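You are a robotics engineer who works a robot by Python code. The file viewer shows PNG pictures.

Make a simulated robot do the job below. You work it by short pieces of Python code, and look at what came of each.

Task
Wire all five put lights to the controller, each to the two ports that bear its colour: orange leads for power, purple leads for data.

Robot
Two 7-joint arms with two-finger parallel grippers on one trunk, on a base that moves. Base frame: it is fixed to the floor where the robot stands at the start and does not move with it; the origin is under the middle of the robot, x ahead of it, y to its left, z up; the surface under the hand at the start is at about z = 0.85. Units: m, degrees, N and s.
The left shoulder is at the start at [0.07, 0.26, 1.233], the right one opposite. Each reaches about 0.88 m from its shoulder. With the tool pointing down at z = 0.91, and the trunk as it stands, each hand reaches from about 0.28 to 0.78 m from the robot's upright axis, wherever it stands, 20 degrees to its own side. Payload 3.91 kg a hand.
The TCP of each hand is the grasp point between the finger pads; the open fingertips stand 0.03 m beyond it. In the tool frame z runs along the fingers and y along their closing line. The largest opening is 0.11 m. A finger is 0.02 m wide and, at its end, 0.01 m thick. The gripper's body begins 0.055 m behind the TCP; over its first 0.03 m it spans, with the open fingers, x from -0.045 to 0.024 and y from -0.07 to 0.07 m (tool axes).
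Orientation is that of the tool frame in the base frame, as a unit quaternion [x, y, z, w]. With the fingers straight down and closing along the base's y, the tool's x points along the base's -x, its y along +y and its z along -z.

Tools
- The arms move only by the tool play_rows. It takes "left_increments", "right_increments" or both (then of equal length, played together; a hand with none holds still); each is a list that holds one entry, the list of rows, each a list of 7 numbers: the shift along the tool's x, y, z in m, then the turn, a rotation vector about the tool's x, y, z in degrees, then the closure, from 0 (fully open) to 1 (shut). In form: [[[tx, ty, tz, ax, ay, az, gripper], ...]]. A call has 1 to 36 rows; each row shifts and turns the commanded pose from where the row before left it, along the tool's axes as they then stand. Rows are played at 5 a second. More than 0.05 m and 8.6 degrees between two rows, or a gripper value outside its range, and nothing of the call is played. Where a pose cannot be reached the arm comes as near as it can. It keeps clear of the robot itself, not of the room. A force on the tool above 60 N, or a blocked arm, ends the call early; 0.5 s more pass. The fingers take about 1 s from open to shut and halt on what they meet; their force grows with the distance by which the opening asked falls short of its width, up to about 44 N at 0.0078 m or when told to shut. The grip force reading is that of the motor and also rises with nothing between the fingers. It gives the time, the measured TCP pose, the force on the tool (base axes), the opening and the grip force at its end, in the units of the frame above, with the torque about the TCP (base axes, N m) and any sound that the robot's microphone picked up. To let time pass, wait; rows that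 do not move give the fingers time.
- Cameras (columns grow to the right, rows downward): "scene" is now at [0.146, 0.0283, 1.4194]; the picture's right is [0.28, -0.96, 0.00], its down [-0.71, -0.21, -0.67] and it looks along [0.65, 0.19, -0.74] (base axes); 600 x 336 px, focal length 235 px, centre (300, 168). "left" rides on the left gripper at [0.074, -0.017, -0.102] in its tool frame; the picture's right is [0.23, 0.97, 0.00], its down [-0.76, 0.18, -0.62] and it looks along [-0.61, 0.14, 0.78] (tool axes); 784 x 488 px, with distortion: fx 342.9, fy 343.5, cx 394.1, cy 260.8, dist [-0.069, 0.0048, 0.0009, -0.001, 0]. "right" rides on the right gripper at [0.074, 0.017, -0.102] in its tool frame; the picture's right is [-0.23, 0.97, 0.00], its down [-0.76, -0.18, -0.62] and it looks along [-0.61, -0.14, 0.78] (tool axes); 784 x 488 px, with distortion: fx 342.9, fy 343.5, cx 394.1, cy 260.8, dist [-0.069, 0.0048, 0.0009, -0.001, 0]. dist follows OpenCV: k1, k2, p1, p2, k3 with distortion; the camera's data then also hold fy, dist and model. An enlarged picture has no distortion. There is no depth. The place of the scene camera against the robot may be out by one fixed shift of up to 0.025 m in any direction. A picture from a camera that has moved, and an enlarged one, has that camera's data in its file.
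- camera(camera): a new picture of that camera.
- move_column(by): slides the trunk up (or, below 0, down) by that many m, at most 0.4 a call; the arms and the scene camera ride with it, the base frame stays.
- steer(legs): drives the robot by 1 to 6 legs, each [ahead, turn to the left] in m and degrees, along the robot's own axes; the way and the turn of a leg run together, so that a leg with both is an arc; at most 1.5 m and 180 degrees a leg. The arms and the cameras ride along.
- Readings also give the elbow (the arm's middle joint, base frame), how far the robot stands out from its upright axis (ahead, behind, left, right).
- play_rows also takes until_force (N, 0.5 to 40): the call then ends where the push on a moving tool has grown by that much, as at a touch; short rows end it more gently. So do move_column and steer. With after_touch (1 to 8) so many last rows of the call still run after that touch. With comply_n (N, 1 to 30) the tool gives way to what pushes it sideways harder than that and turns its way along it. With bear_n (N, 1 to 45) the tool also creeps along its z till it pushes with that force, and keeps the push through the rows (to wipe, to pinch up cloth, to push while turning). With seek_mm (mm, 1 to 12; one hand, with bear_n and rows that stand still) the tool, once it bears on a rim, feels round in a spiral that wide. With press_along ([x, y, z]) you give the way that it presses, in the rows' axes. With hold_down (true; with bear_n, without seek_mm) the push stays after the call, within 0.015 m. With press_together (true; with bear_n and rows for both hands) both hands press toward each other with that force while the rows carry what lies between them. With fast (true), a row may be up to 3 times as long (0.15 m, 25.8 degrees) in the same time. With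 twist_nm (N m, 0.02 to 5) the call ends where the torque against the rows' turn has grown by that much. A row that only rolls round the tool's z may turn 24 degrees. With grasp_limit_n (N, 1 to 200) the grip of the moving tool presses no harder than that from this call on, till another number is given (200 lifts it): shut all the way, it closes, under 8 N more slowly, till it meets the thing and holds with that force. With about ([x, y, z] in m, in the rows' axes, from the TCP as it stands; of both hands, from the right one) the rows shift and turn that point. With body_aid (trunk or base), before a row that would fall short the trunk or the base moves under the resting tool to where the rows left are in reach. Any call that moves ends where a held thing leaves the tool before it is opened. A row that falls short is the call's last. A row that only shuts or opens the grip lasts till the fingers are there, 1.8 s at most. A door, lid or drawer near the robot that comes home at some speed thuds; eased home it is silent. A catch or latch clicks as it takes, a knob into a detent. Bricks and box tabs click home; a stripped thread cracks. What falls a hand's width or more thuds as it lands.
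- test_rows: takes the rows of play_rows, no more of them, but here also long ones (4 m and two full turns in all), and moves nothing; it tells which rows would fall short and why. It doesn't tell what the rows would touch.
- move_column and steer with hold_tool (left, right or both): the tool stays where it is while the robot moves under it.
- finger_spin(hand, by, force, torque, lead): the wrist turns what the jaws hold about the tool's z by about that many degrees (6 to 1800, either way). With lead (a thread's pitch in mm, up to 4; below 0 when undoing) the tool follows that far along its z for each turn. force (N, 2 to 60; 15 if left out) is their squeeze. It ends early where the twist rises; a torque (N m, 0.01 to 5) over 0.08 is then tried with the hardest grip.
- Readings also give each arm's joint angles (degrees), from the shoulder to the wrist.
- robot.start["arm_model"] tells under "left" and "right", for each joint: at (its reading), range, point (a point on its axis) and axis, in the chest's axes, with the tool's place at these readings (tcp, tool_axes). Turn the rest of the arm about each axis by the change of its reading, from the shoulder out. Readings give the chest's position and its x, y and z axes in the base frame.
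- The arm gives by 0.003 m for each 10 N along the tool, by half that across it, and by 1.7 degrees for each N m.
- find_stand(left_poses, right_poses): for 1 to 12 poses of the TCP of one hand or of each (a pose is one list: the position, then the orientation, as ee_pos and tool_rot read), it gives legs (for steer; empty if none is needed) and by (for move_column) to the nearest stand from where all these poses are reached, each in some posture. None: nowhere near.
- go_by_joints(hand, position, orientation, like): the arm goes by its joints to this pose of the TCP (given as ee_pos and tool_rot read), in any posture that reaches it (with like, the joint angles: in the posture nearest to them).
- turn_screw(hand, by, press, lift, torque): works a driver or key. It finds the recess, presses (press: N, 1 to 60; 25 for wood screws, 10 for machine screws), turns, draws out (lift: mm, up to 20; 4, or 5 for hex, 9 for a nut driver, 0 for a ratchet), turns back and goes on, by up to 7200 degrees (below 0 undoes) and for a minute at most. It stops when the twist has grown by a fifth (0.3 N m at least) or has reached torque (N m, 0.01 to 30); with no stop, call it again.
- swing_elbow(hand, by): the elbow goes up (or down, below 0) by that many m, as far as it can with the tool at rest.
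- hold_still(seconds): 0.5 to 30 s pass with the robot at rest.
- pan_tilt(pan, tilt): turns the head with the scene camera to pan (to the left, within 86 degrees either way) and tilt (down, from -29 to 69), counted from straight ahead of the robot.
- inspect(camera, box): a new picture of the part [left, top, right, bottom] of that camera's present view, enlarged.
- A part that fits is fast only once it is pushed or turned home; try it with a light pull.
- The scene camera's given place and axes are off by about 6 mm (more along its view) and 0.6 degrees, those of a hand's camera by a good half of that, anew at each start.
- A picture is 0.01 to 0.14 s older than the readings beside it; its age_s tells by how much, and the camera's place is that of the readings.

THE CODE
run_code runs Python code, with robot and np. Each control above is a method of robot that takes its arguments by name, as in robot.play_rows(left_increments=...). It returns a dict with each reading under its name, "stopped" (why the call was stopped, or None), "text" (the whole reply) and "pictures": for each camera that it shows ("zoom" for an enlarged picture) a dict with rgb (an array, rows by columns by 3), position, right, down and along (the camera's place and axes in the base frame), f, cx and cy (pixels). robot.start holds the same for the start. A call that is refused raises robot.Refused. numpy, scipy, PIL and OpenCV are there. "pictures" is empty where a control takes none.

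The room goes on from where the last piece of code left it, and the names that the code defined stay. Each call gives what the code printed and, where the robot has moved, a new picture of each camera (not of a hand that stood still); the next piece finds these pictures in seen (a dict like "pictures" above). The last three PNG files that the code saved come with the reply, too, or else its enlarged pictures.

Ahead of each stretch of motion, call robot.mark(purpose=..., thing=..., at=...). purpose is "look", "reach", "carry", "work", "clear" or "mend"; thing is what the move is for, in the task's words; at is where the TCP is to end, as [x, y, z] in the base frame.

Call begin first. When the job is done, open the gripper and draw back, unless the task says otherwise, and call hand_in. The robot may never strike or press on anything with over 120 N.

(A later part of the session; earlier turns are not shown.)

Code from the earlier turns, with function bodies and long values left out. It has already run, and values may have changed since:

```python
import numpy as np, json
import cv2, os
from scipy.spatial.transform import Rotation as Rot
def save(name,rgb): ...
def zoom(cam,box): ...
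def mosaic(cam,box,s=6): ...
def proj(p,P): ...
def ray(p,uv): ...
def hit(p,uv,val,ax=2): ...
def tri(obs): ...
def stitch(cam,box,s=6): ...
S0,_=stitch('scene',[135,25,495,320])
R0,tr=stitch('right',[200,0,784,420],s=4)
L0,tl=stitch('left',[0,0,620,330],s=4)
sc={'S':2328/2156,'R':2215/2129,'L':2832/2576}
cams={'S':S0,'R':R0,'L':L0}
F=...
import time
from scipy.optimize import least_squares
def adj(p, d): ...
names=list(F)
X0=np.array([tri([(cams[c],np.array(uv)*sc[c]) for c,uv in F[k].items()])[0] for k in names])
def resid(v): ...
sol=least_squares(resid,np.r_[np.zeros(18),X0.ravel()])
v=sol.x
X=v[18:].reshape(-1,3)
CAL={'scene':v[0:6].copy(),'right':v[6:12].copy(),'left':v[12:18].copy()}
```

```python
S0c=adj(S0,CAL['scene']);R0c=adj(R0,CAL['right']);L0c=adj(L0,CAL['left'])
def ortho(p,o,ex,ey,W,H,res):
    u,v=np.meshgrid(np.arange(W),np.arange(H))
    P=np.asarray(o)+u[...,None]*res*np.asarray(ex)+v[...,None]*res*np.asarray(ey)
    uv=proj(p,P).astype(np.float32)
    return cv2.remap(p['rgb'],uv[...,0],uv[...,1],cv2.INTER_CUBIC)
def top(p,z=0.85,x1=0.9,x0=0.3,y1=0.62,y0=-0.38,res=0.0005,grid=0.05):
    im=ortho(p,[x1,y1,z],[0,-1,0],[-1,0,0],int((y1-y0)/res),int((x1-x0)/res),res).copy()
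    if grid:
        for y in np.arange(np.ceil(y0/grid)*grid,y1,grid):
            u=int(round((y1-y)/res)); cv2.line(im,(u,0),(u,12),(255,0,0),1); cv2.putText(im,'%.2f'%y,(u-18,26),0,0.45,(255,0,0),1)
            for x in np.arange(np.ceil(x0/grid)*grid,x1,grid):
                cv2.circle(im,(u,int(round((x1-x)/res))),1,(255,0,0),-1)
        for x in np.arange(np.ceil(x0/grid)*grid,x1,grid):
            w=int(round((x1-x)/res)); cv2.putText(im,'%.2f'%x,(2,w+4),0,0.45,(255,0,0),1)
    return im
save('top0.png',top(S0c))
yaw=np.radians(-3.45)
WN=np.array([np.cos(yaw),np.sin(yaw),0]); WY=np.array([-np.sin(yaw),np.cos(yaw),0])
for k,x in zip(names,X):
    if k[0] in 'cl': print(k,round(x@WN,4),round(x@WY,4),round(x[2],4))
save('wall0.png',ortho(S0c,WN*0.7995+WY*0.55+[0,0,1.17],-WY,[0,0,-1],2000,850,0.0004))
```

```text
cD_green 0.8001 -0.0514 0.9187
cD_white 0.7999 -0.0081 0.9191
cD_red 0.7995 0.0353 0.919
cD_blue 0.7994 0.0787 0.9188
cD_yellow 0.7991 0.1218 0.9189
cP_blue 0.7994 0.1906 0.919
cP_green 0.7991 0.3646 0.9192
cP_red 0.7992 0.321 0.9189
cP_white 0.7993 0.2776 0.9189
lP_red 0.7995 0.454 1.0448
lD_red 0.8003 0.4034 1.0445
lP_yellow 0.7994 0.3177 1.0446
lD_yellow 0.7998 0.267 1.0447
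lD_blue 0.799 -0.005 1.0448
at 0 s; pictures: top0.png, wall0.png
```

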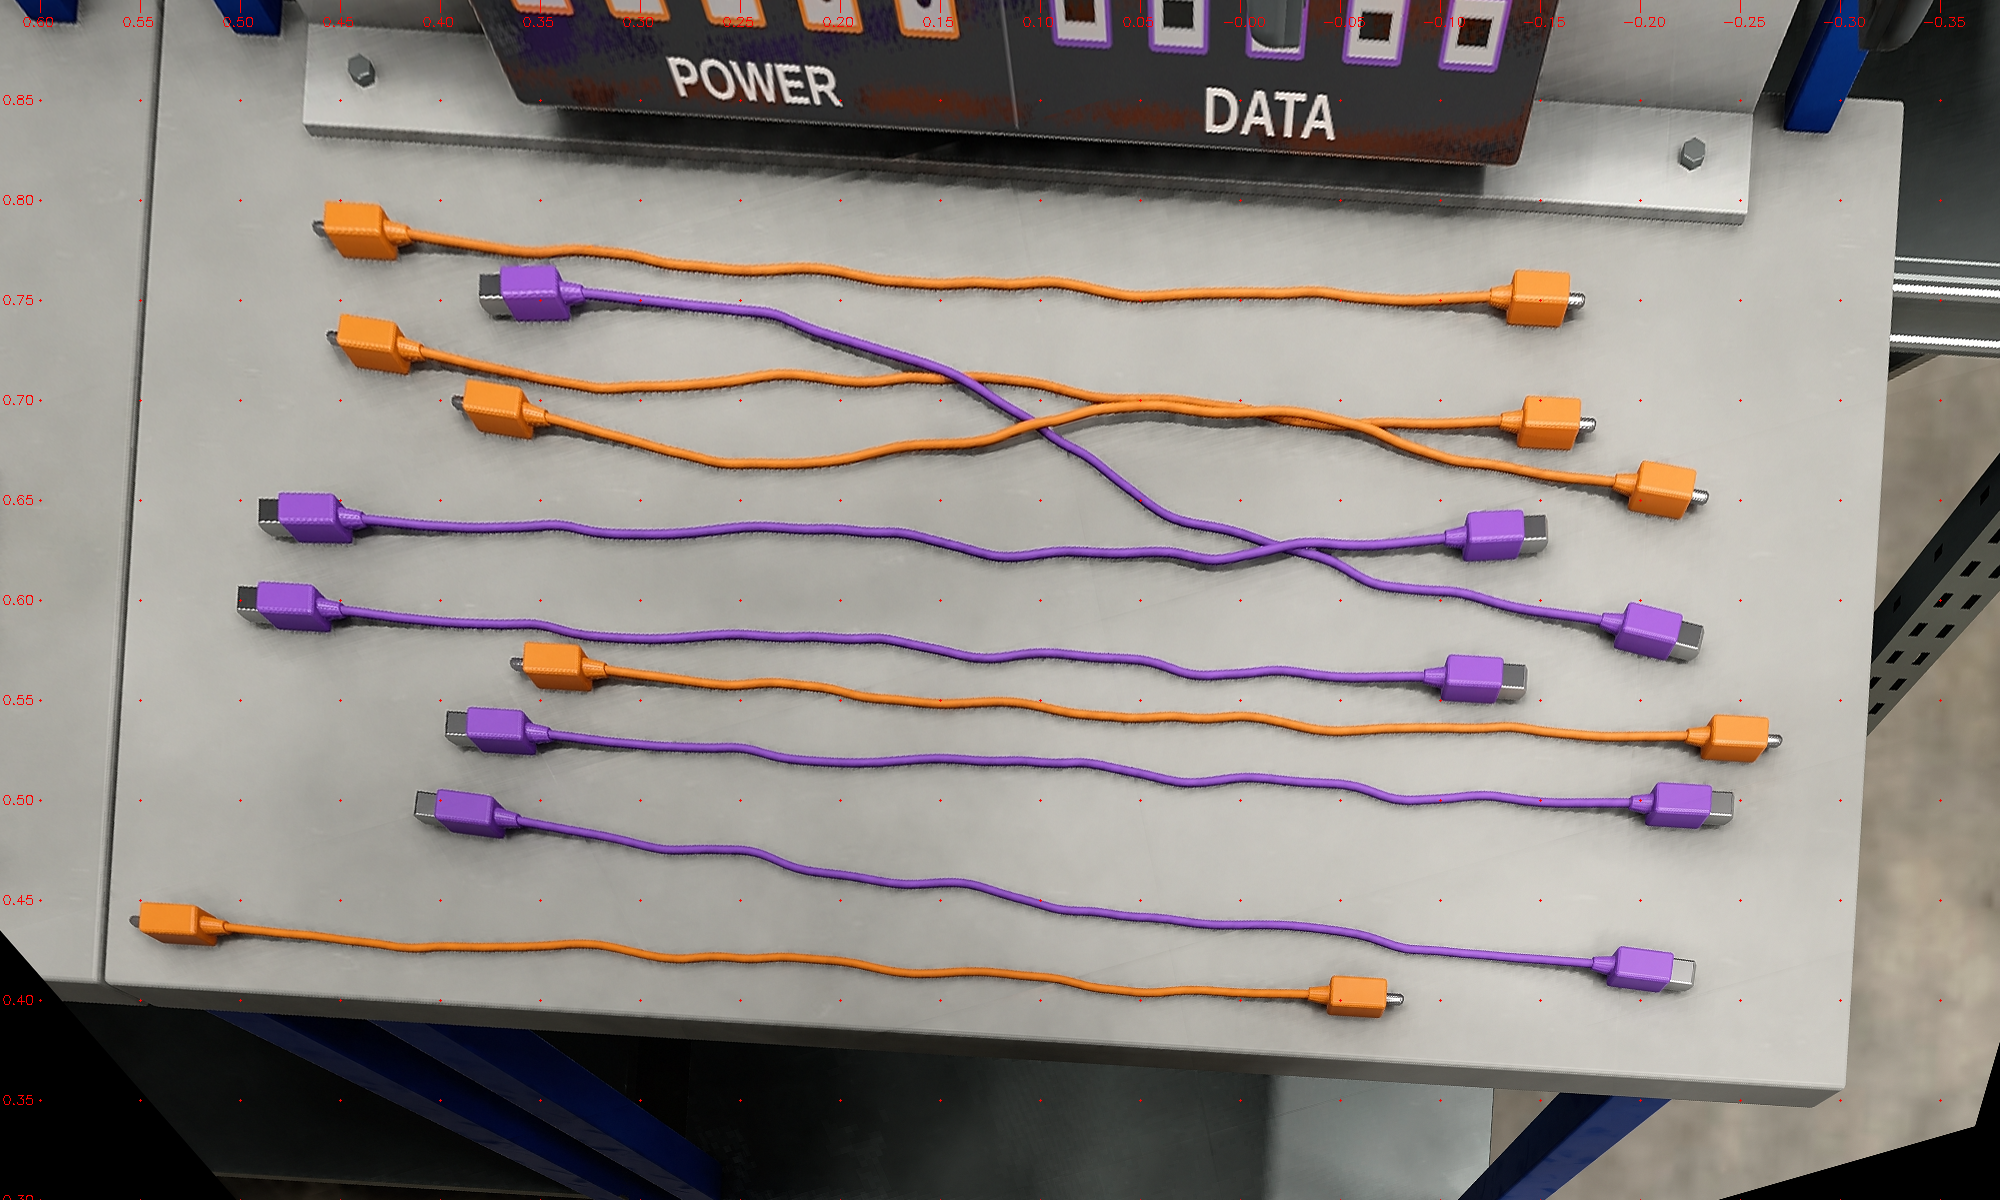

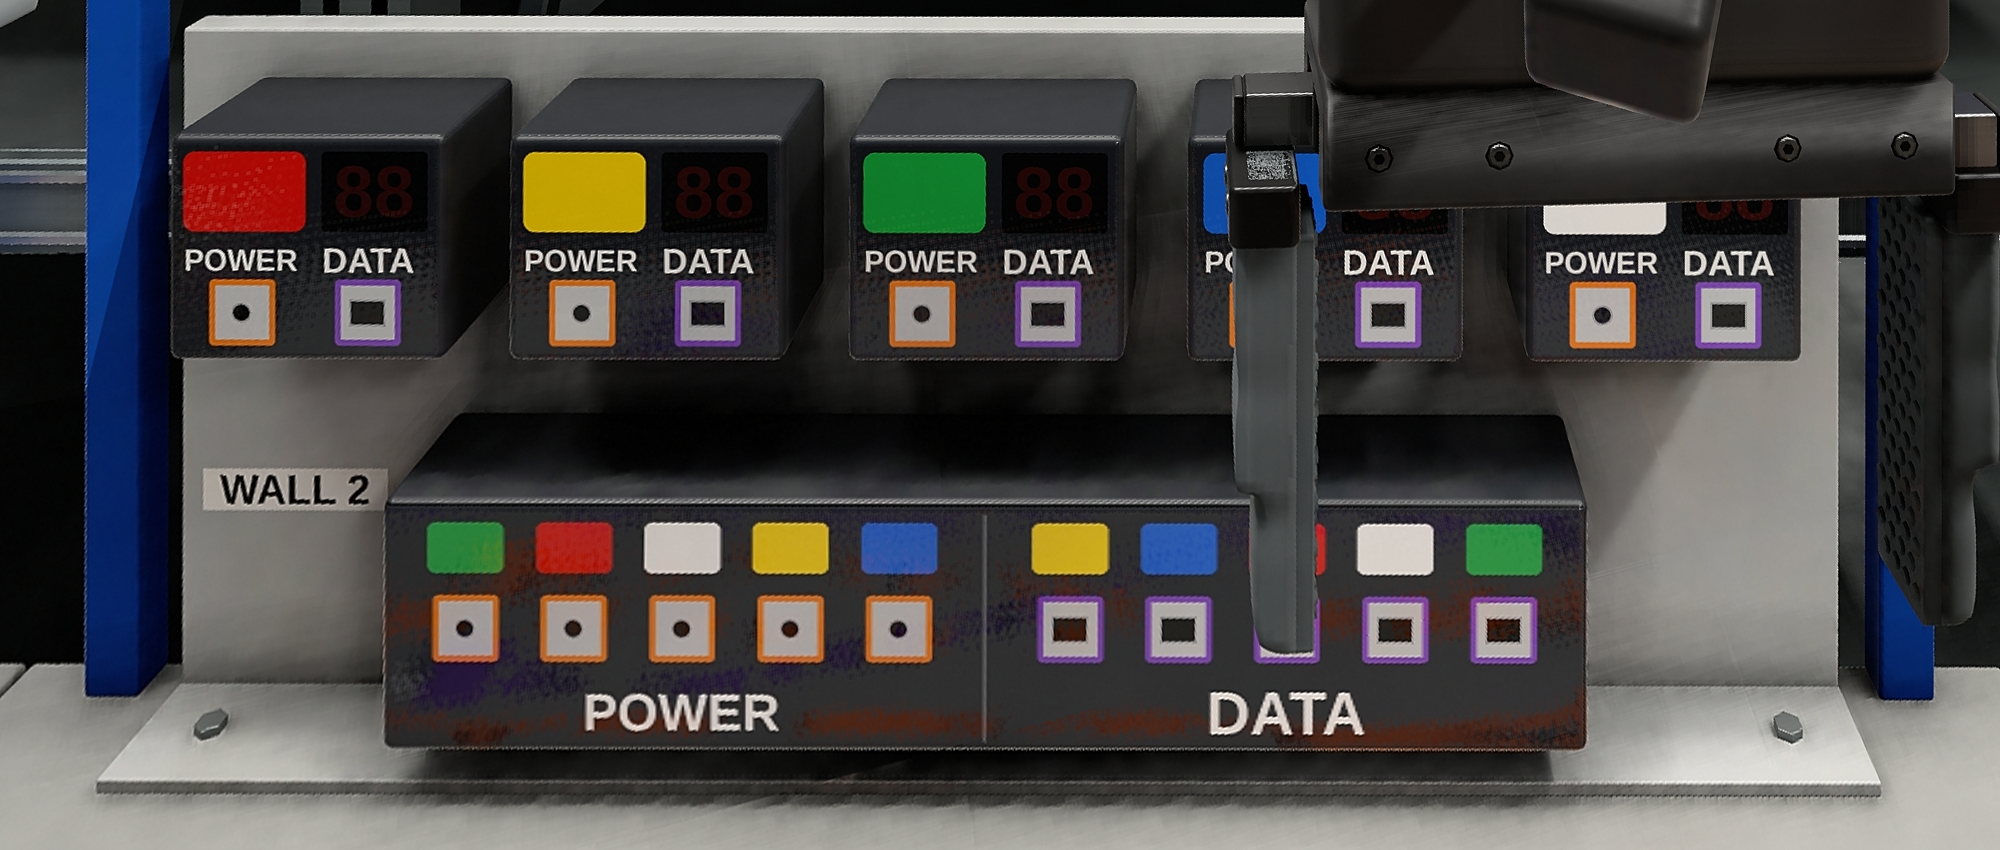

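View /workdir/runs/start0/top0.png

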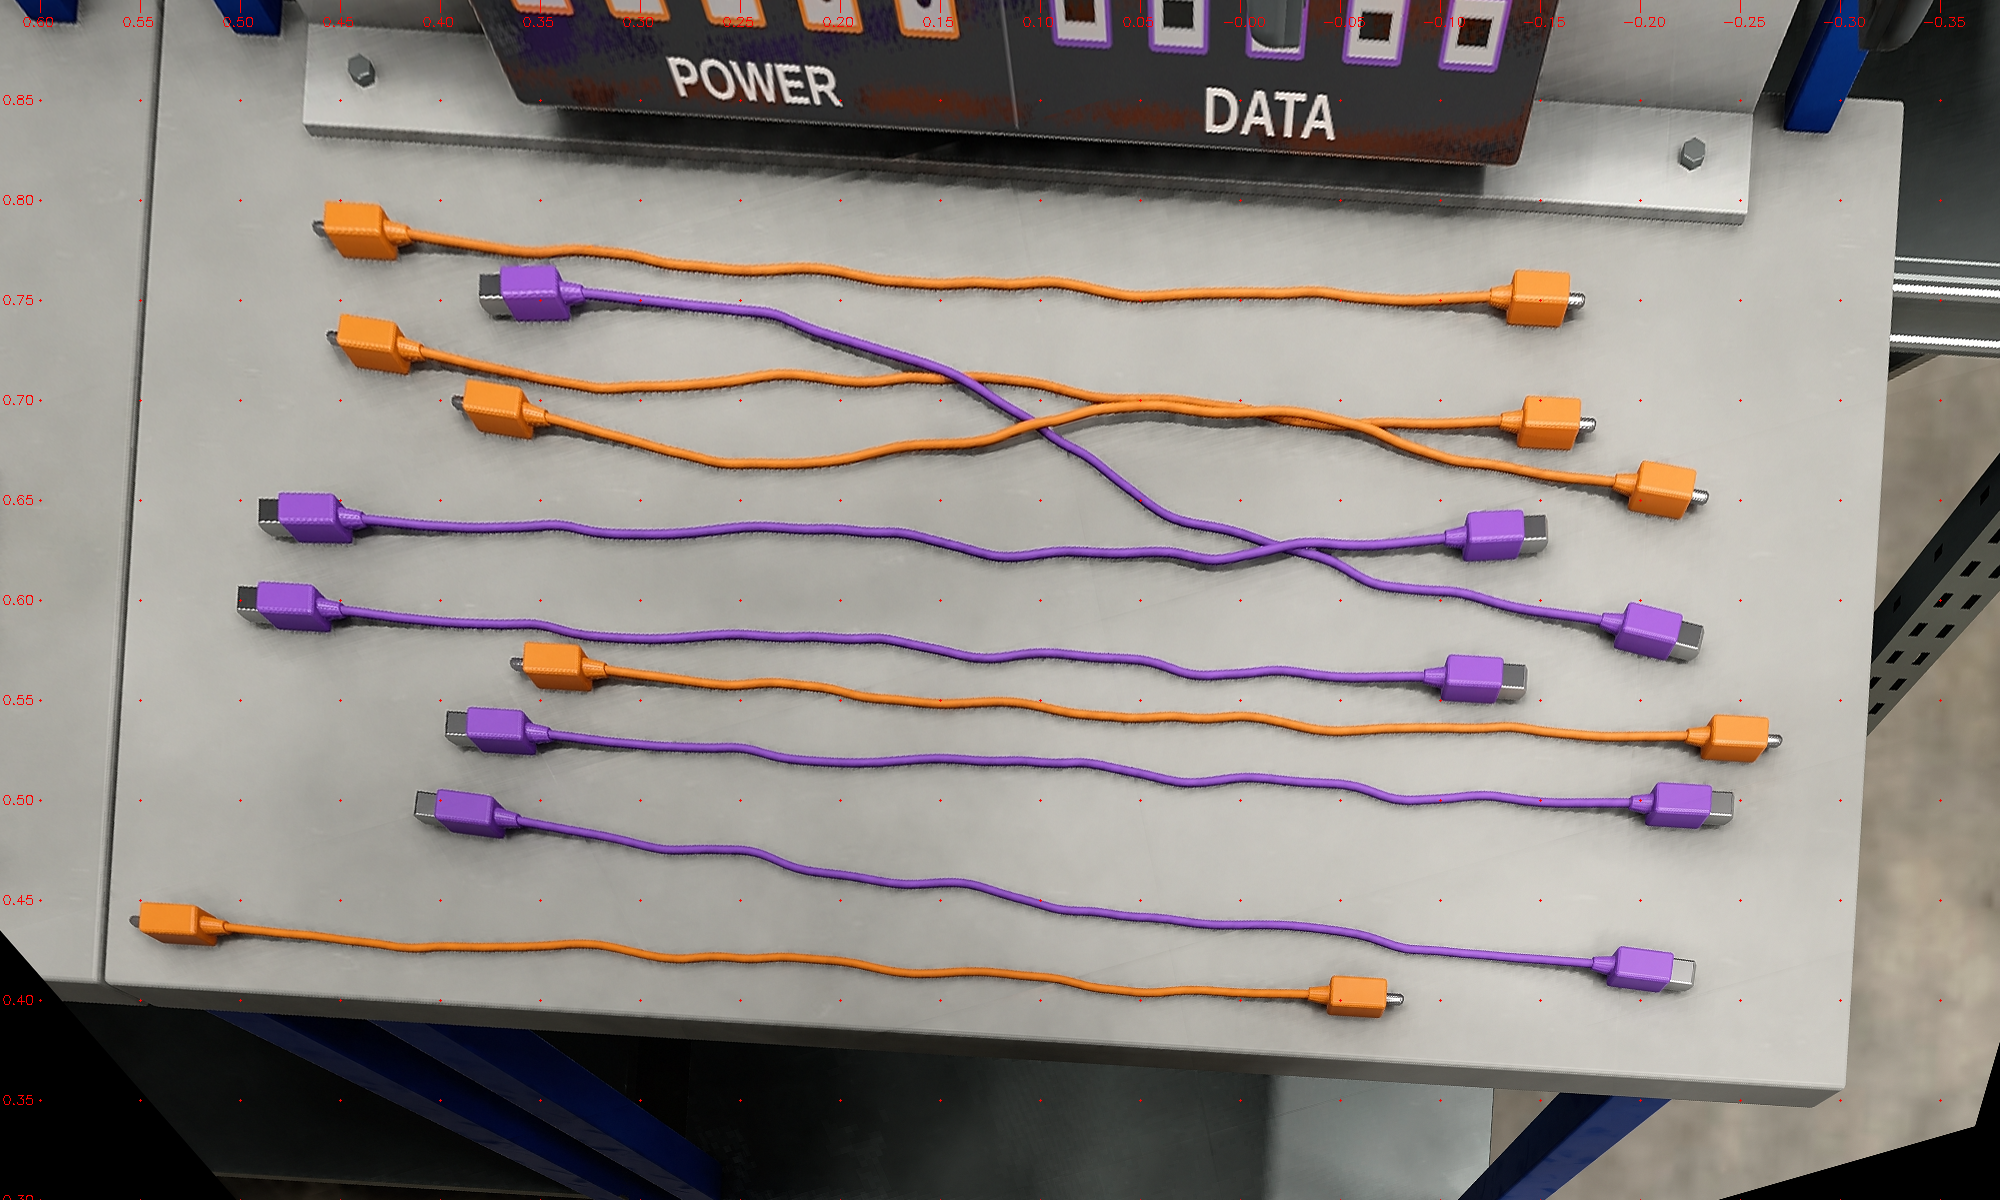

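View /workdir/runs/start0/wall0.png

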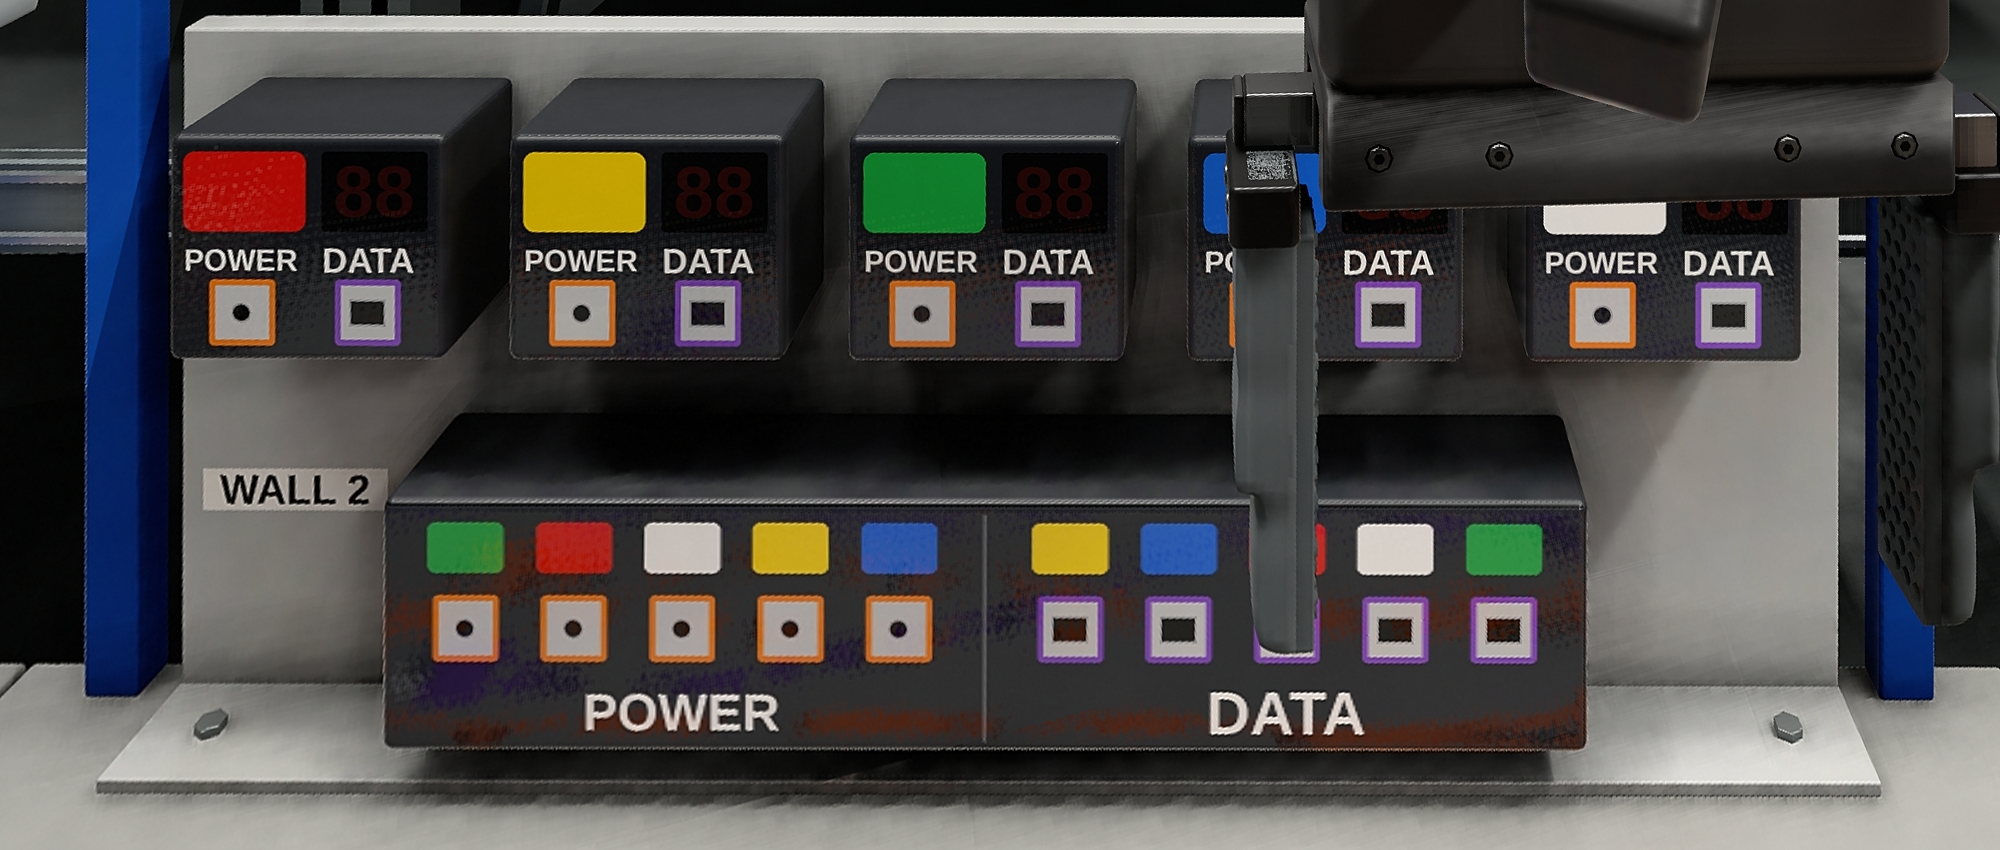

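```python
AM=robot.start['arm_model']
def fk(h,q,chest=np.array([0,0,1.2329]),Rc=np.eye(3),full=False):
    m=AM[h]; R=np.eye(3); t=np.zeros(3); pts=[];axs=[]
    for i in range(7):
        a=np.array(m['axis'][i]); a=a/np.linalg.norm(a); p=np.array(m['point'][i])
        pts.append(chest+Rc@(R@p+t)); axs.append(Rc@R@a)
        th=np.radians(q[i]-m['at'][i])
        K=np.array([[0,-a[2],a[1]],[a[2],0,-a[0]],[-a[1],a[0],0]])
        Ri=np.eye(3)+np.sin(th)*K+(1-np.cos(th))*K@K
        t=R@(p-Ri@p)+t; R=R@Ri
    P=chest+Rc@(R@np.array(m['tcp'])+t); Rt=Rc@R@np.array(m['tool_axes']).T
    return (P,Rt,np.array(pts),np.array(axs)) if full else (P,Rt)
for h in ('left','right'):
    P,Rt,pts,axs=fk(h,AM[h]['at'],full=True); print(P,Rt); print(np.linalg.norm(np.diff(pts,axis=0),axis=1))
    P,Rt,pts,axs=fk(h,np.zeros(7),full=True); print(P,Rt);print(pts);print(axs)
def ik(h,P,R,q0,chest=np.array([0,0,1.2329]),Rc=np.eye(3),it=80,margin=0,center=0.0):
    lo,hi=np.array(AM[h]['range']).T; lo=lo+margin; hi=hi-margin
    q=np.clip(np.array(q0,float),lo,hi)
    for k in range(it):
        p,r,pts,axs=fk(h,q,chest,Rc,True)
        e=np.r_[P-p,0.25*Rot.from_matrix(R@r.T).as_rotvec()]
        if np.linalg.norm(e)<2e-4 and (center==0 or k>25): break
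        J=np.vstack([np.cross(axs,p-pts).T,0.25*axs.T])
        free=np.ones(7,bool)
        for _ in range(4):
            Jf=J*free
            Ji=Jf.T@np.linalg.inv(Jf@Jf.T+1e-4*np.eye(6))
            dq=np.degrees(Ji@e)
            if center and k<25:
                u=(q-(lo+hi)/2)/((hi-lo)/2)
                dq+=(np.eye(7)-Ji@Jf)@(-center*u**5*free)
            bad=((q<=lo+1e-6)&(dq<0))|((q>=hi-1e-6)&(dq>0))
            if not (bad&free).any(): break
            free&=~bad
        dq*=min(1,15/max(1e-9,np.abs(dq).max()))
        q=np.clip(q+dq,lo,hi)
    return q,np.linalg.norm(e)
def toolR(yaw,tilt,flip=False):
    # yaw: heading of the plug; tilt: from vertical toward the heading; camera behind/below unless flip
    f=np.array([np.cos(np.radians(yaw)),np.sin(np.radians(yaw)),0]); up=np.array([0,0,1.])
    t=np.radians(tilt)
    z=f*np.sin(t)-up*np.cos(t); x=-(f*np.cos(t)+up*np.sin(t))
    if flip: x=-x
    return np.stack([x,np.cross(z,x),z],1)
```

```text
[0.5398 0.3627 1.2979] [[-1.      0.0001  0.0017]
 [ 0.0001  1.     -0.0001]
 [-0.0017 -0.0001 -1.    ]]
[0.0724 0.1135 0.2668 0.2341 0.0776 0.055 ]
[0.0701 0.2602 0.355 ] [[-1.     -0.0001  0.0003]
 [-0.0001  1.      0.0001]
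 [-0.0003  0.0001 -1.    ]]
[[0.0698 0.1876 1.233 ]
 [0.0698 0.26   1.233 ]
 [0.0698 0.26   1.1195]
 [0.1009 0.2601 0.8545]
 [0.0699 0.2601 0.6225]
 [0.07   0.2602 0.545 ]
 [0.0701 0.2602 0.49  ]]
[[ 0.     -1.     -0.0001]
 [ 1.     -0.      0.0001]
 [-0.0001 -0.0001  1.    ]
 [ 0.     -1.     -0.0001]
 [ 1.      0.0001  0.0002]
 [ 0.0001 -1.     -0.0001]
 [-0.0003 -0.0001  1.    ]]
[ 0.454  -0.0485  1.216 ] [[-1.     -0.0001  0.0003]
 [-0.0001  1.      0.0004]
 [-0.0003  0.0004 -1.    ]]
[0.0724 0.1135 0.2667 0.2341 0.0776 0.055 ]
[ 0.07   -0.2602  0.3551] [[-1.     -0.      0.0003]
 [-0.      1.      0.0001]
 [-0.0003  0.0001 -1.    ]]
[[ 0.0698 -0.1879  1.233 ]
 [ 0.0698 -0.2603  1.233 ]
 [ 0.0698 -0.2603  1.1195]
 [ 0.101  -0.2603  0.8547]
 [ 0.07   -0.2603  0.6227]
 [ 0.0701 -0.2603  0.5451]
 [ 0.07   -0.2603  0.4901]]
[[ 0.     -1.     -0.0001]
 [-1.      0.     -0.0003]
 [ 0.0003  0.0001 -1.    ]
 [ 0.0001 -1.     -0.0002]
 [-1.     -0.0001 -0.0003]
 [ 0.0001 -1.     -0.    ]
 [ 0.0003  0.0001 -1.    ]]
at 0 s; pictures: none, as the robot has not moved
```

```python
WYAW=-3.45
PL={'O1L':(0.784,0.440,86),'O1R':(0.7505,-0.149,-91),'P1L':(0.753,0.352,87),'P1R':(0.584,-0.204,-101),
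'O2L':(0.728,0.433,80),'O2R':(0.688,-0.155,-92),'O3L':(0.696,0.371,79),'O3R':(0.655,-0.211,-100),
'P2L':(0.641,0.463,85),'P2R':(0.632,-0.126,-84),'P3L':(0.597,0.473,83),'P3R':(0.560,-0.116,-92),
'O4L':(0.566,0.342,86),'O4R':(0.531,-0.248,-94),'P4L':(0.535,0.370,85),'P4R':(0.497,-0.220,-93),
'P5L':(0.494,0.385,80),'P5R':(0.416,-0.201,-97),'O5L':(0.438,0.533,86),'O5R':(0.401,-0.059,-93)}
PORT={}
for i,c in enumerate(['green','red','white','yellow','blue']): PORT['cP_'+c]=(0.3645-0.0434*i,0.919)
for i,c in enumerate(['yellow','blue','red','white','green']): PORT['cD_'+c]=(0.1219-0.0433*i,0.919)
for i,c in enumerate(['red','yellow','green','blue','white']):
    PORT['lP_'+c]=(0.4538-0.1361*i,1.0447); PORT['lD_'+c]=(0.4033-0.1361*i,1.0447)
def portP(k): return WN*0.7995+WY*PORT[k][0]+np.array([0,0,PORT[k][1]])
def elbow_scan(h,P,R,chest,Rc=np.eye(3),n=8,seed=0):
    lo,hi=np.array(AM[h]['range']).T; rng=np.random.default_rng(seed); best=None
    for s in range(n):
        q0=np.array([60,30,-30,60,0,0,0.]) if s==0 else lo+(hi-lo)*rng.uniform(0.15,0.85,7)
        q,e=ik(h,P,R,q0,chest,Rc,it=45,center=8)
        if e<1e-3:
            m=np.min(np.minimum(q-lo,hi-q))
            if best is None or m>best[0]: best=(m,q)
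    return best
t0=time.time()
def table(dx,dz,tilt,n=3):
    chest=np.array([dx,0,1.2329+dz]); out={}
    for k,(x,y,a) in PL.items():
        R=toolR(a,tilt); P=np.array([x,y,0.850])-R[:,2]*0.03
        out[k]=[elbow_scan(h,P,R,chest,n=n) for h in ('left','right')]
    for k in PORT:
        R=toolR(WYAW,tilt); P=portP(k)-WN*0.016-R[:,2]*0.03
        out[k]=[elbow_scan(h,P,R,chest,n=n) for h in ('left','right')]
    return out
o=table(0,-0.05,30)
for k,b in o.items(): print(k,[None if x is None else (round(x[0]),np.round(x[1]).astype(int).tolist()) for x in b])
print(time.time()-t0)
```

```text
O1L [None, None]
O1R [None, None]
P1L [None, None]
P1R [(1, [90, -22, -122, 37, -38, 39, 70]), None]
O2L [(18, [67, 4, -21, 20, 56, -79, 30]), None]
O2R [None, (7, [67, -16, -43, 20, 39, -103, 80])]
O3L [(4, [95, -19, 128, 59, 30, 36, -71]), None]
O3R [None, (3, [89, -20, 125, 28, 67, 60, -6])]
P2L [(8, [97, -15, 125, 72, 29, 26, -76]), None]
P2R [(15, [90, -8, -112, 51, -42, 23, 77]), None]
P3L [(5, [99, -18, 126, 86, 27, 17, -83]), None]
P3R [(23, [91, 0, -111, 73, -41, 15, 78]), None]
O4L [None, None]
O4R [(2, [89, -21, -111, 52, -42, 20, 79]), None]
P4L [None, None]
P4R [(10, [75, -13, -79, 63, -67, -9, 65]), None]
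P5L [None, None]
P5R [(15, [76, -8, -87, 86, -64, -11, 80]), None]
O5L [(9, [102, -14, 126, 116, 26, -8, -98]), None]
O5R [(29, [94, 11, -113, 115, -38, -10, 95]), None]
cP_green [(34, [63, 11, 2, 48, -50, -77, 38]), None]
cP_red [(30, [61, 7, 2, 53, -46, -81, 38]), None]
cP_white [(26, [59, 3, 0, 56, -40, -84, 36]), None]
cP_yellow [(22, [58, -1, -4, 58, -32, -85, 32]), None]
cP_blue [(21, [90, 8, -91, 43, -63, -15, 119]), None]
cD_yellow [(20, [89, -2, -88, 33, -64, -17, 118]), None]
cD_blue [(12, [89, -11, -86, 20, -63, -17, 113]), (4, [77, -19, -33, 19, -28, -66, 65])]
cD_red [(7, [83, -16, -50, 14, -52, -48, 85]), (9, [83, -14, -52, 17, -55, -51, 94])]
cD_white [(3, [78, -20, -33, 17, -30, -63, 61]), (16, [87, -7, -79, 27, -66, -28, 119])]
cD_green [None, (16, [88, 1, -83, 40, -68, -26, 125])]
lP_red [(26, [82, 19, 3, 29, -58, -78, 37]), None]
lD_red [(23, [78, 13, 9, 38, -61, -86, 42]), None]
lP_yellow [(19, [72, 2, 13, 52, -52, -96, 38]), None]
lD_yellow [(17, [70, -2, 9, 56, -43, -98, 34]), None]
lP_green [(15, [69, -8, -2, 58, -26, -98, 29]), None]
lD_green [(13, [104, -5, -101, 30, -71, 1, 123]), None]
lP_blue [(5, [74, -18, -15, 45, -5, -91, 26]), (4, [75, -19, -20, 43, 6, -92, 25])]
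lD_blue [(1, [80, -22, -17, 33, -9, -85, 34]), (9, [70, -14, -18, 54, 3, -97, 23])]
lP_white [None, (13, [66, -7, -10, 65, -9, -102, 23])]
lD_white [None, (11, [106, 12, -100, 53, -73, -5, 135])]
12.645517110824585
at 0 s; pictures: none, as the robot has not moved
```

```python
for nm,uv,z in [('legL foot',(553,1448),0),('legL foot2',(493,1425),0),('legR',(1275,1660),0),('tab FR',(1935,1605),0.843),('tab FL',(52,955),0.843),('tab BR',(1806,714),0.843)]:
    P=hit(S0c,np.array(uv)*sc['S'],z); print(nm,P,P@WN,P@WY)
for z in (0.15,0.2,0.25,0.3):
    P=hit(S0c,np.array((900,1490))*sc['S'],z); print('shelf edge',z,P,P@WN)
def stand(bx,by,hd,dz):
    return np.array([bx,by,1.2329+dz]),Rot.from_euler('z',hd,degrees=True).as_matrix()
def poses(tilt):
    out={}
    for k,(x,y,a) in PL.items():
        R=toolR(a,tilt); out[k]=(np.array([x,y,0.850])-R[:,2]*0.03,R)
    for k in PORT:
        R=toolR(WYAW,tilt); out[k]=(portP(k)-WN*0.016-R[:,2]*0.03,R)
    return out
# analytic-ish scan: all IK solutions along the swivel
def evalstand(bx,by,hd,dz,tilt,keys,h='left',n=3):
    ch,Rc=stand(bx,by,hd,dz); ps=poses(tilt); res={}
    for k in keys:
        res[k]=elbow_scan(h,*ps[k],ch,Rc,n=n)
    return res
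keys=['O1L','P1L','O4L','P5L','O5L','O1R','O3R','O4R','O5R','cP_green','cD_green','lP_red','lD_white']
t0=time.time()
print(keys)
for bx,by,hd in [(0.0,0,-30),(0.05,-0.03,-30),(0.06,-0.05,-20),(0.06,-0.05,-40),(0.06,-0.13,0),(0.06,-0.13,-15),(0.04,-0.04,-50)]:
  for dz in (0,-0.1):
    r=evalstand(bx,by,hd,dz,30,keys)
    print(bx,by,hd,dz,[None if b is None else round(b[0]) for b in r.values()])
print(time.time()-t0)
```

```text
legL foot [0.4319 0.4874 0.    ] 0.40178020638859424 0.5125388526161836
legL foot2 [0.4348 0.5555 0.    ] 0.4005955872550021 0.580686086336631
legR [ 0.4499 -0.2229  0.    ] 0.4625348621105752 -0.19542804899587704
tab FR [ 0.3592 -0.3062  0.843 ] 0.377016874997259 -0.28406406599356665
tab FL [0.4126 0.5719 0.843 ] 0.37747234755215986 0.5957136033657583
tab BR [ 0.8579 -0.3365  0.843 ] 0.8766418160833714 -0.28427635728348183
shelf edge 0.15 [0.4552 0.1311 0.15  ] 0.4464453158063284
shelf edge 0.2 [0.4433 0.1269 0.2   ] 0.4348545195243651
shelf edge 0.25 [0.4314 0.1228 0.25  ] 0.4232637232424019
shelf edge 0.3 [0.4196 0.1186 0.3   ] 0.41167292696043856
['O1L', 'P1L', 'O4L', 'P5L', 'O5L', 'O1R', 'O3R', 'O4R', 'O5R', 'cP_green', 'cD_green', 'lP_red', 'lD_white']
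0.0 0 -30 0 [22, 24, 20, 15, 19, 34, 36, 38, 8, 31, 19, 11, 10]
0.0 0 -30 -0.1 [22, 23, 20, 6, 13, 33, 35, 38, None, 14, 7, 0, 3]
0.05 -0.03 -30 0 [23, 24, 19, 9, 19, 37, 37, 37, None, 31, 11, 7, 0]
0.05 -0.03 -30 -0.1 [25, 24, 11, None, 11, 36, 36, 32, None, 10, None, 16, 2]
0.06 -0.05 -20 0 [24, 24, 12, 12, 19, 35, 36, 36, 3, 31, 15, 14, 4]
0.06 -0.05 -20 -0.1 [23, 22, 13, 3, 13, 34, 35, 36, None, 16, 4, 2, 2]
0.06 -0.05 -40 0 [21, 21, 16, 8, 24, 39, 38, 25, None, 39, 5, 23, None]
0.06 -0.05 -40 -0.1 [28, 27, 8, None, 17, 36, 37, 17, None, 18, None, 15, None]
0.06 -0.13 0 0 [None, 19, 2, 7, 25, 15, 21, 25, 13, 33, 15, 25, 8]
0.06 -0.13 0 -0.1 [18, 17, 1, 7, 27, 20, 23, 26, 4, 25, 11, 19, 4]
0.06 -0.13 -15 0 [23, 24, 18, 20, 20, 34, 35, 35, 2, 34, 15, 18, 5]
0.06 -0.13 -15 -0.1 [22, 24, 18, 12, 25, 33, 34, 31, None, 20, 8, 7, 4]
0.04 -0.04 -50 0 [18, 19, 19, 11, 29, 39, 39, 21, None, 30, 4, 21, 0]
0.04 -0.04 -50 -0.1 [34, 31, 10, 3, 22, 32, 33, 12, None, 24, 0, 17, None]
20.58153462409973
at 0 s; pictures: none, as the robot has not moved
```

```python
H0,_=stitch('scene',[355,0,520,145])
H0c=adj(H0,CAL['scene'])
tcp=np.array(robot.start['right_ee_pos'])
def hv(xt,name):
    im=ortho(H0c,tcp+[-xt,0.11,0.2],[0,-1,0],[0,0,-1],880,1000,0.00025).copy()
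    for y in np.arange(-0.1,0.101,0.02):
        for z in np.arange(-0.04,0.2,0.02):
            cv2.circle(im,(int((0.11-y)/0.00025),int((0.2-z)/0.00025)),2,(255,0,0),-1)
        cv2.putText(im,'%.2f'%y,(int((0.11-y)/0.00025)-20,990),0,0.45,(255,255,0),1)
    for z in np.arange(-0.04,0.2,0.02): cv2.putText(im,'%.2f'%z,(0,int((0.2-z)/0.00025)),0,0.45,(255,255,0),1)
    return im
save('hand.png',np.hstack([hv(0.024,''),hv(0.01,'')]))
```

```text
at 0 s; pictures: hand.png
```

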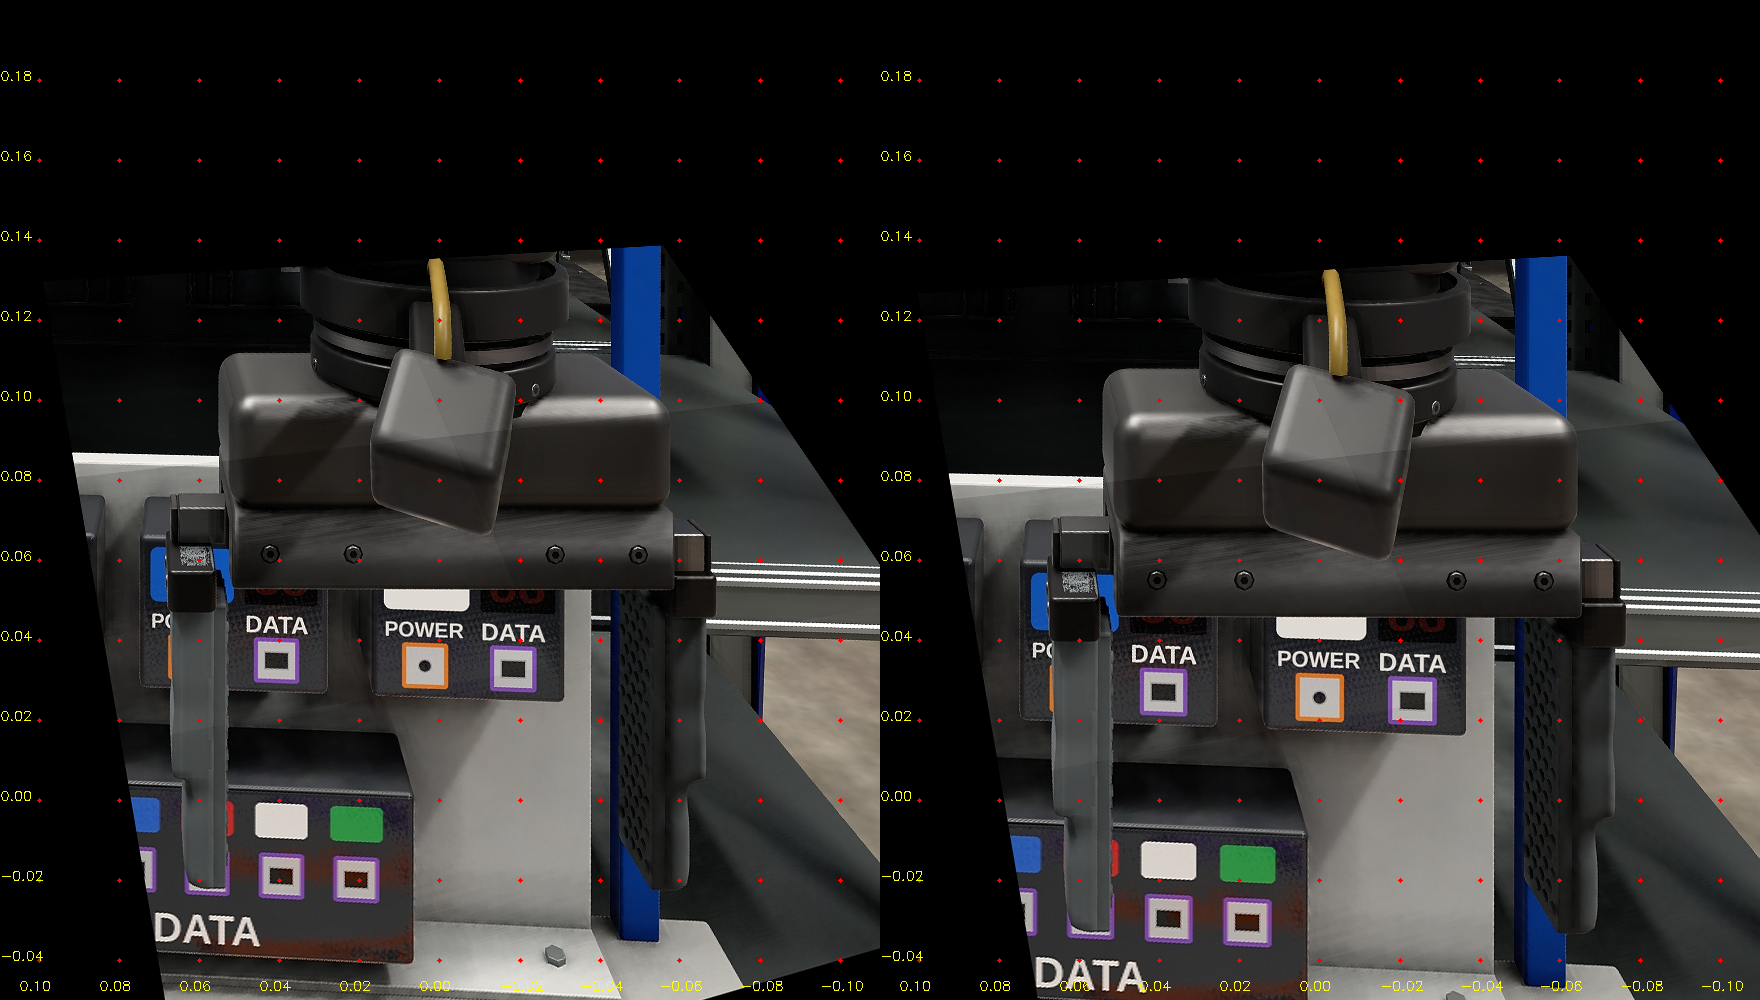

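```python
def toolRL(yaw,tilt,lean=0):
    # lean: roll about the plug axis; >0 tips the hand's top toward the plug's left
    R=toolR(yaw,tilt); f=np.array([np.cos(np.radians(yaw)),np.sin(np.radians(yaw)),0])
    return Rot.from_rotvec(-f*np.radians(lean)).as_matrix()@R
def swivel(h,q,ch,Rc):
    p,r,pts,axs=fk(h,q,ch,Rc,True)
    s,e,w=pts[1],pts[3],pts[5]; a=(w-s)/np.linalg.norm(w-s)
    dn=np.array([0,0,-1.]); u=dn-a*(dn@a); u/=np.linalg.norm(u); v=np.cross(a,u)
    d=e-s
    return np.degrees(np.arctan2(d@v,d@u))
def family(h,P,R,ch,Rc,step=4):
    b=elbow_scan(h,P,R,ch,Rc,n=4)
    if b is None: return []
    lo,hi=np.array(AM[h]['range']).T; out=[b[1]]
    for sg in (1,-1):
        q=b[1].copy(); prev=None
        for i in range(150):
            p,r,pts,axs=fk(h,q,ch,Rc,True); J=np.vstack([np.cross(axs,p-pts).T,axs.T])
            nv=np.linalg.svd(J)[2][-1]
            if prev is None: nv=nv*np.sign(nv[2])*sg
            elif nv@prev<0: nv=-nv
            prev=nv; qn=q+nv*step
            if (qn<lo).any() or (qn>hi).any(): break
            q,e=ik(h,P,R,qn,ch,Rc,it=6)
            if e>1e-3: break
            out.append(q.copy())
    return sorted([(swivel(h,q,ch,Rc),np.min(np.minimum(q-lo,hi-q)),q) for q in out],key=lambda t:t[0])
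def gp(k,T,lean=0):
    x,y,a=PL[k]; R=toolRL(a,T,lean); return np.array([x,y,0.850])-R[:,2]*0.03,R
def pp(k,T):
    R=toolR(WYAW,T); return portP(k)-WN*0.016-R[:,2]*0.03,R
jobs={'O1L':gp('O1L',25,10),'O2L':gp('O2L',25),'O3R':gp('O3R',25),'P1R':gp('P1R',25),'P2R':gp('P2R',25),'P5L':gp('P5L',25),'O4L':gp('O4L',25),'O4R':gp('O4R',25),'O5R':gp('O5R',25),'O5L':gp('O5L',25),'P5R':gp('P5R',25),
'cP_green':pp('cP_green',25),'cP_blue':pp('cP_blue',25),'cD_green':pp('cD_green',25),
'O1R':gp('O1R',15,-15),'P1L':gp('P1L',15,8),'O3L':gp('O3L',15),'O5L2':gp('O5L',15),'P5R2':gp('P5R',15),
'lP_red':pp('lP_red',15),'lP_green':pp('lP_green',15),'lD_white':pp('lD_white',15)}
for st in [(0,0,-30,0.0),(0,0,-30,0.08)]:
    ch,Rc=stand(*st); print(st)
    for k,(P,R) in jobs.items():
        f=family('left',P,R,ch,Rc)
        if not f: print(k,None); continue
        g=[t for t in f if t[1]>8]; b=max(f,key=lambda t:t[1])
        print('%9s'%k,'sw %4d..%4d'%(f[0][0],f[-1][0]),'m>8:',(round(g[0][0]),round(g[-1][0])) if g else None,'best',round(b[0]),round(b[1]),np.round(b[2]).astype(int))
```

```text
(0, 0, -30, 0.0)
      O1L sw -151..  79 m>8: (-144, 59) best -116 37 [ 84  21 110  63  45   7 -60]
      O2L sw -152.. -67 m>8: (-144, -83) best -116 37 [ 86  17 110  74  46   9 -74]
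      O3R sw   65.. 146 m>8: (85, 140) best 120 37 [  86   22 -110   64  -46   16   69]
      P1R sw   69.. 143 m>8: (81, 137) best 115 39 [  86   26 -108   84  -45    4   78]
      P2R sw   69.. 140 m>8: (79, 135) best 113 38 [  85   38 -106   90  -46   -3   87]
      P5L sw -151.. -82 m>8: (-140, -90) best -95 15 [ 72  -1  99 129  68 -27 -99]
      O4L sw -149.. -78 m>8: (-140, -86) best -124 23 [ 94   0 123 116  33  -7 -82]
      O4R sw   65.. 145 m>8: (78, 139) best 114 37 [  87   20 -110   90  -44   -5   94]
      O5R sw   85.. 136 m>8: (109, 130) best 130 8 [  97   33 -137  136  -26  -34  105]
      O5L sw -179.. 178 m>8: (-179, 179) best -103 23 [  78   28  111  121   59  -29 -115]
      P5R sw   76.. 144 m>8: (84, 138) best 106 30 [  81   23 -103  114  -53  -22  106]
 cP_green sw   75.. 127 m>8: (87, 125) best 117 29 [ 101   74 -116   80  -55   -8  122]
  cP_blue sw   86.. 139 m>8: (98, 133) best 121 26 [ 100   56 -117   87  -58  -14  146]
 cD_green sw    1..  24 m>8: (7, 19) best 10 16 [ 52   6 -27  65  66 -99 -20]
      O1R sw  -93.. 149 m>8: (-54, 143) best 123 34 [  87   23 -110   61  -50    0   68]
      P1L sw -155.. -78 m>8: (-149, -91) best -123 34 [ 90  14 113  75  50   5 -64]
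      O3L sw -158.. -85 m>8: (-150, -96) best -123 33 [ 91  14 114  84  51   6 -81]
     O5L2 sw -179.. 178 m>8: (-179, -100) best -119 28 [  92   40  113  116   55  -18 -125]
     P5R2 sw   89.. 150 m>8: (99, 144) best 120 32 [  92   13 -115  110  -52  -13  116]
   lP_red sw -159..-132 m>8: (-153, -142) best -148 15 [ 115   34  109   55   67   22 -157]
 lP_green sw -163..-114 m>8: (-156, -123) best -142 23 [ 118    1  122   80   53   20 -149]
 lD_white sw -179.. 173 m>8: (-180, 174) best 174 13 [103  -8 134  23  65  46 -89]
(0, 0, -30, 0.08)
      O1L sw -144.. 103 m>8: (-137, 91) best 2 40 [ 32  31  20  50  43 -75  42]
      O2L sw -145..  91 m>8: (-138, 62) best -110 36 [ 74  19 110  62  48   5 -62]
      O3R sw -116.. 146 m>8: (-33, 140) best 120 40 [  76   18 -107   52  -44   15   60]
      P1R sw   45.. 144 m>8: (65, 136) best 112 41 [  75   24 -105   74  -43    2   68]
      P2R sw   44.. 142 m>8: (63, 137) best 110 42 [  74   35 -102   81  -42   -5   78]
      P5L sw -137.. -67 m>8: (-127, -75) best -107 24 [ 74   1 121 119  41 -30 -85]
      O4L sw -141.. -65 m>8: (-132, -76) best -117 22 [ 82  -1 124 107  34 -11 -71]
      O4R sw   34.. 142 m>8: (56, 136) best 109 41 [  75   18 -106   80  -42   -8   83]
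      O5R sw   68.. 135 m>8: (75, 127) best 86 19 [ 44  43 -74 125 -63 -39  85]
      O5L sw -149.. -61 m>8: (-130, -70) best -93 29 [ 63  23 118 111  55 -35 -97]
      P5R sw   56.. 139 m>8: (67, 132) best 104 39 [  72   22 -106  105  -44  -26   93]
 cP_green sw -148.. 137 m>8: (-138, 134) best 121 40 [  82   72 -107   75  -44   -9  120]
  cP_blue sw   51.. 143 m>8: (76, 137) best 119 32 [  84   55 -107   81  -52  -19  140]
 cD_green sw  -81.. 147 m>8: (-48, 137) best 32 32 [ 48  13 -13  61 -52 -82  83]
      O1R sw -108.. 151 m>8: (-56, 146) best 122 38 [  77   20 -106   49  -46   -2   59]
      P1L sw -148..  61 m>8: (-140, 43) best -115 33 [ 77  15 112  64  51   0 -52]
      O3L sw -149.. -69 m>8: (-141, -85) best -118 31 [ 80  15 116  75  51   1 -72]
     O5L2 sw -179.. 178 m>8: (-180, 179) best -107 25 [  72   35  122  107   58  -26 -111]
     P5R2 sw   77.. 145 m>8: (87, 138) best 114 33 [  80   13 -113  101  -51  -19  105]
   lP_red sw  103.. 136 m>8: (118, 132) best 129 18 [ 112   69 -127   54  -66   13  104]
 lP_green sw -160..-103 m>8: (-153, -115) best -138 23 [ 108    0  121   80   53   11 -147]
 lD_white sw -142.. 158 m>8: (-106, 120) best 41 25 [ 73   2  -6  31 -58 -90  85]
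at 0 s; pictures: none, as the robot has not moved
```

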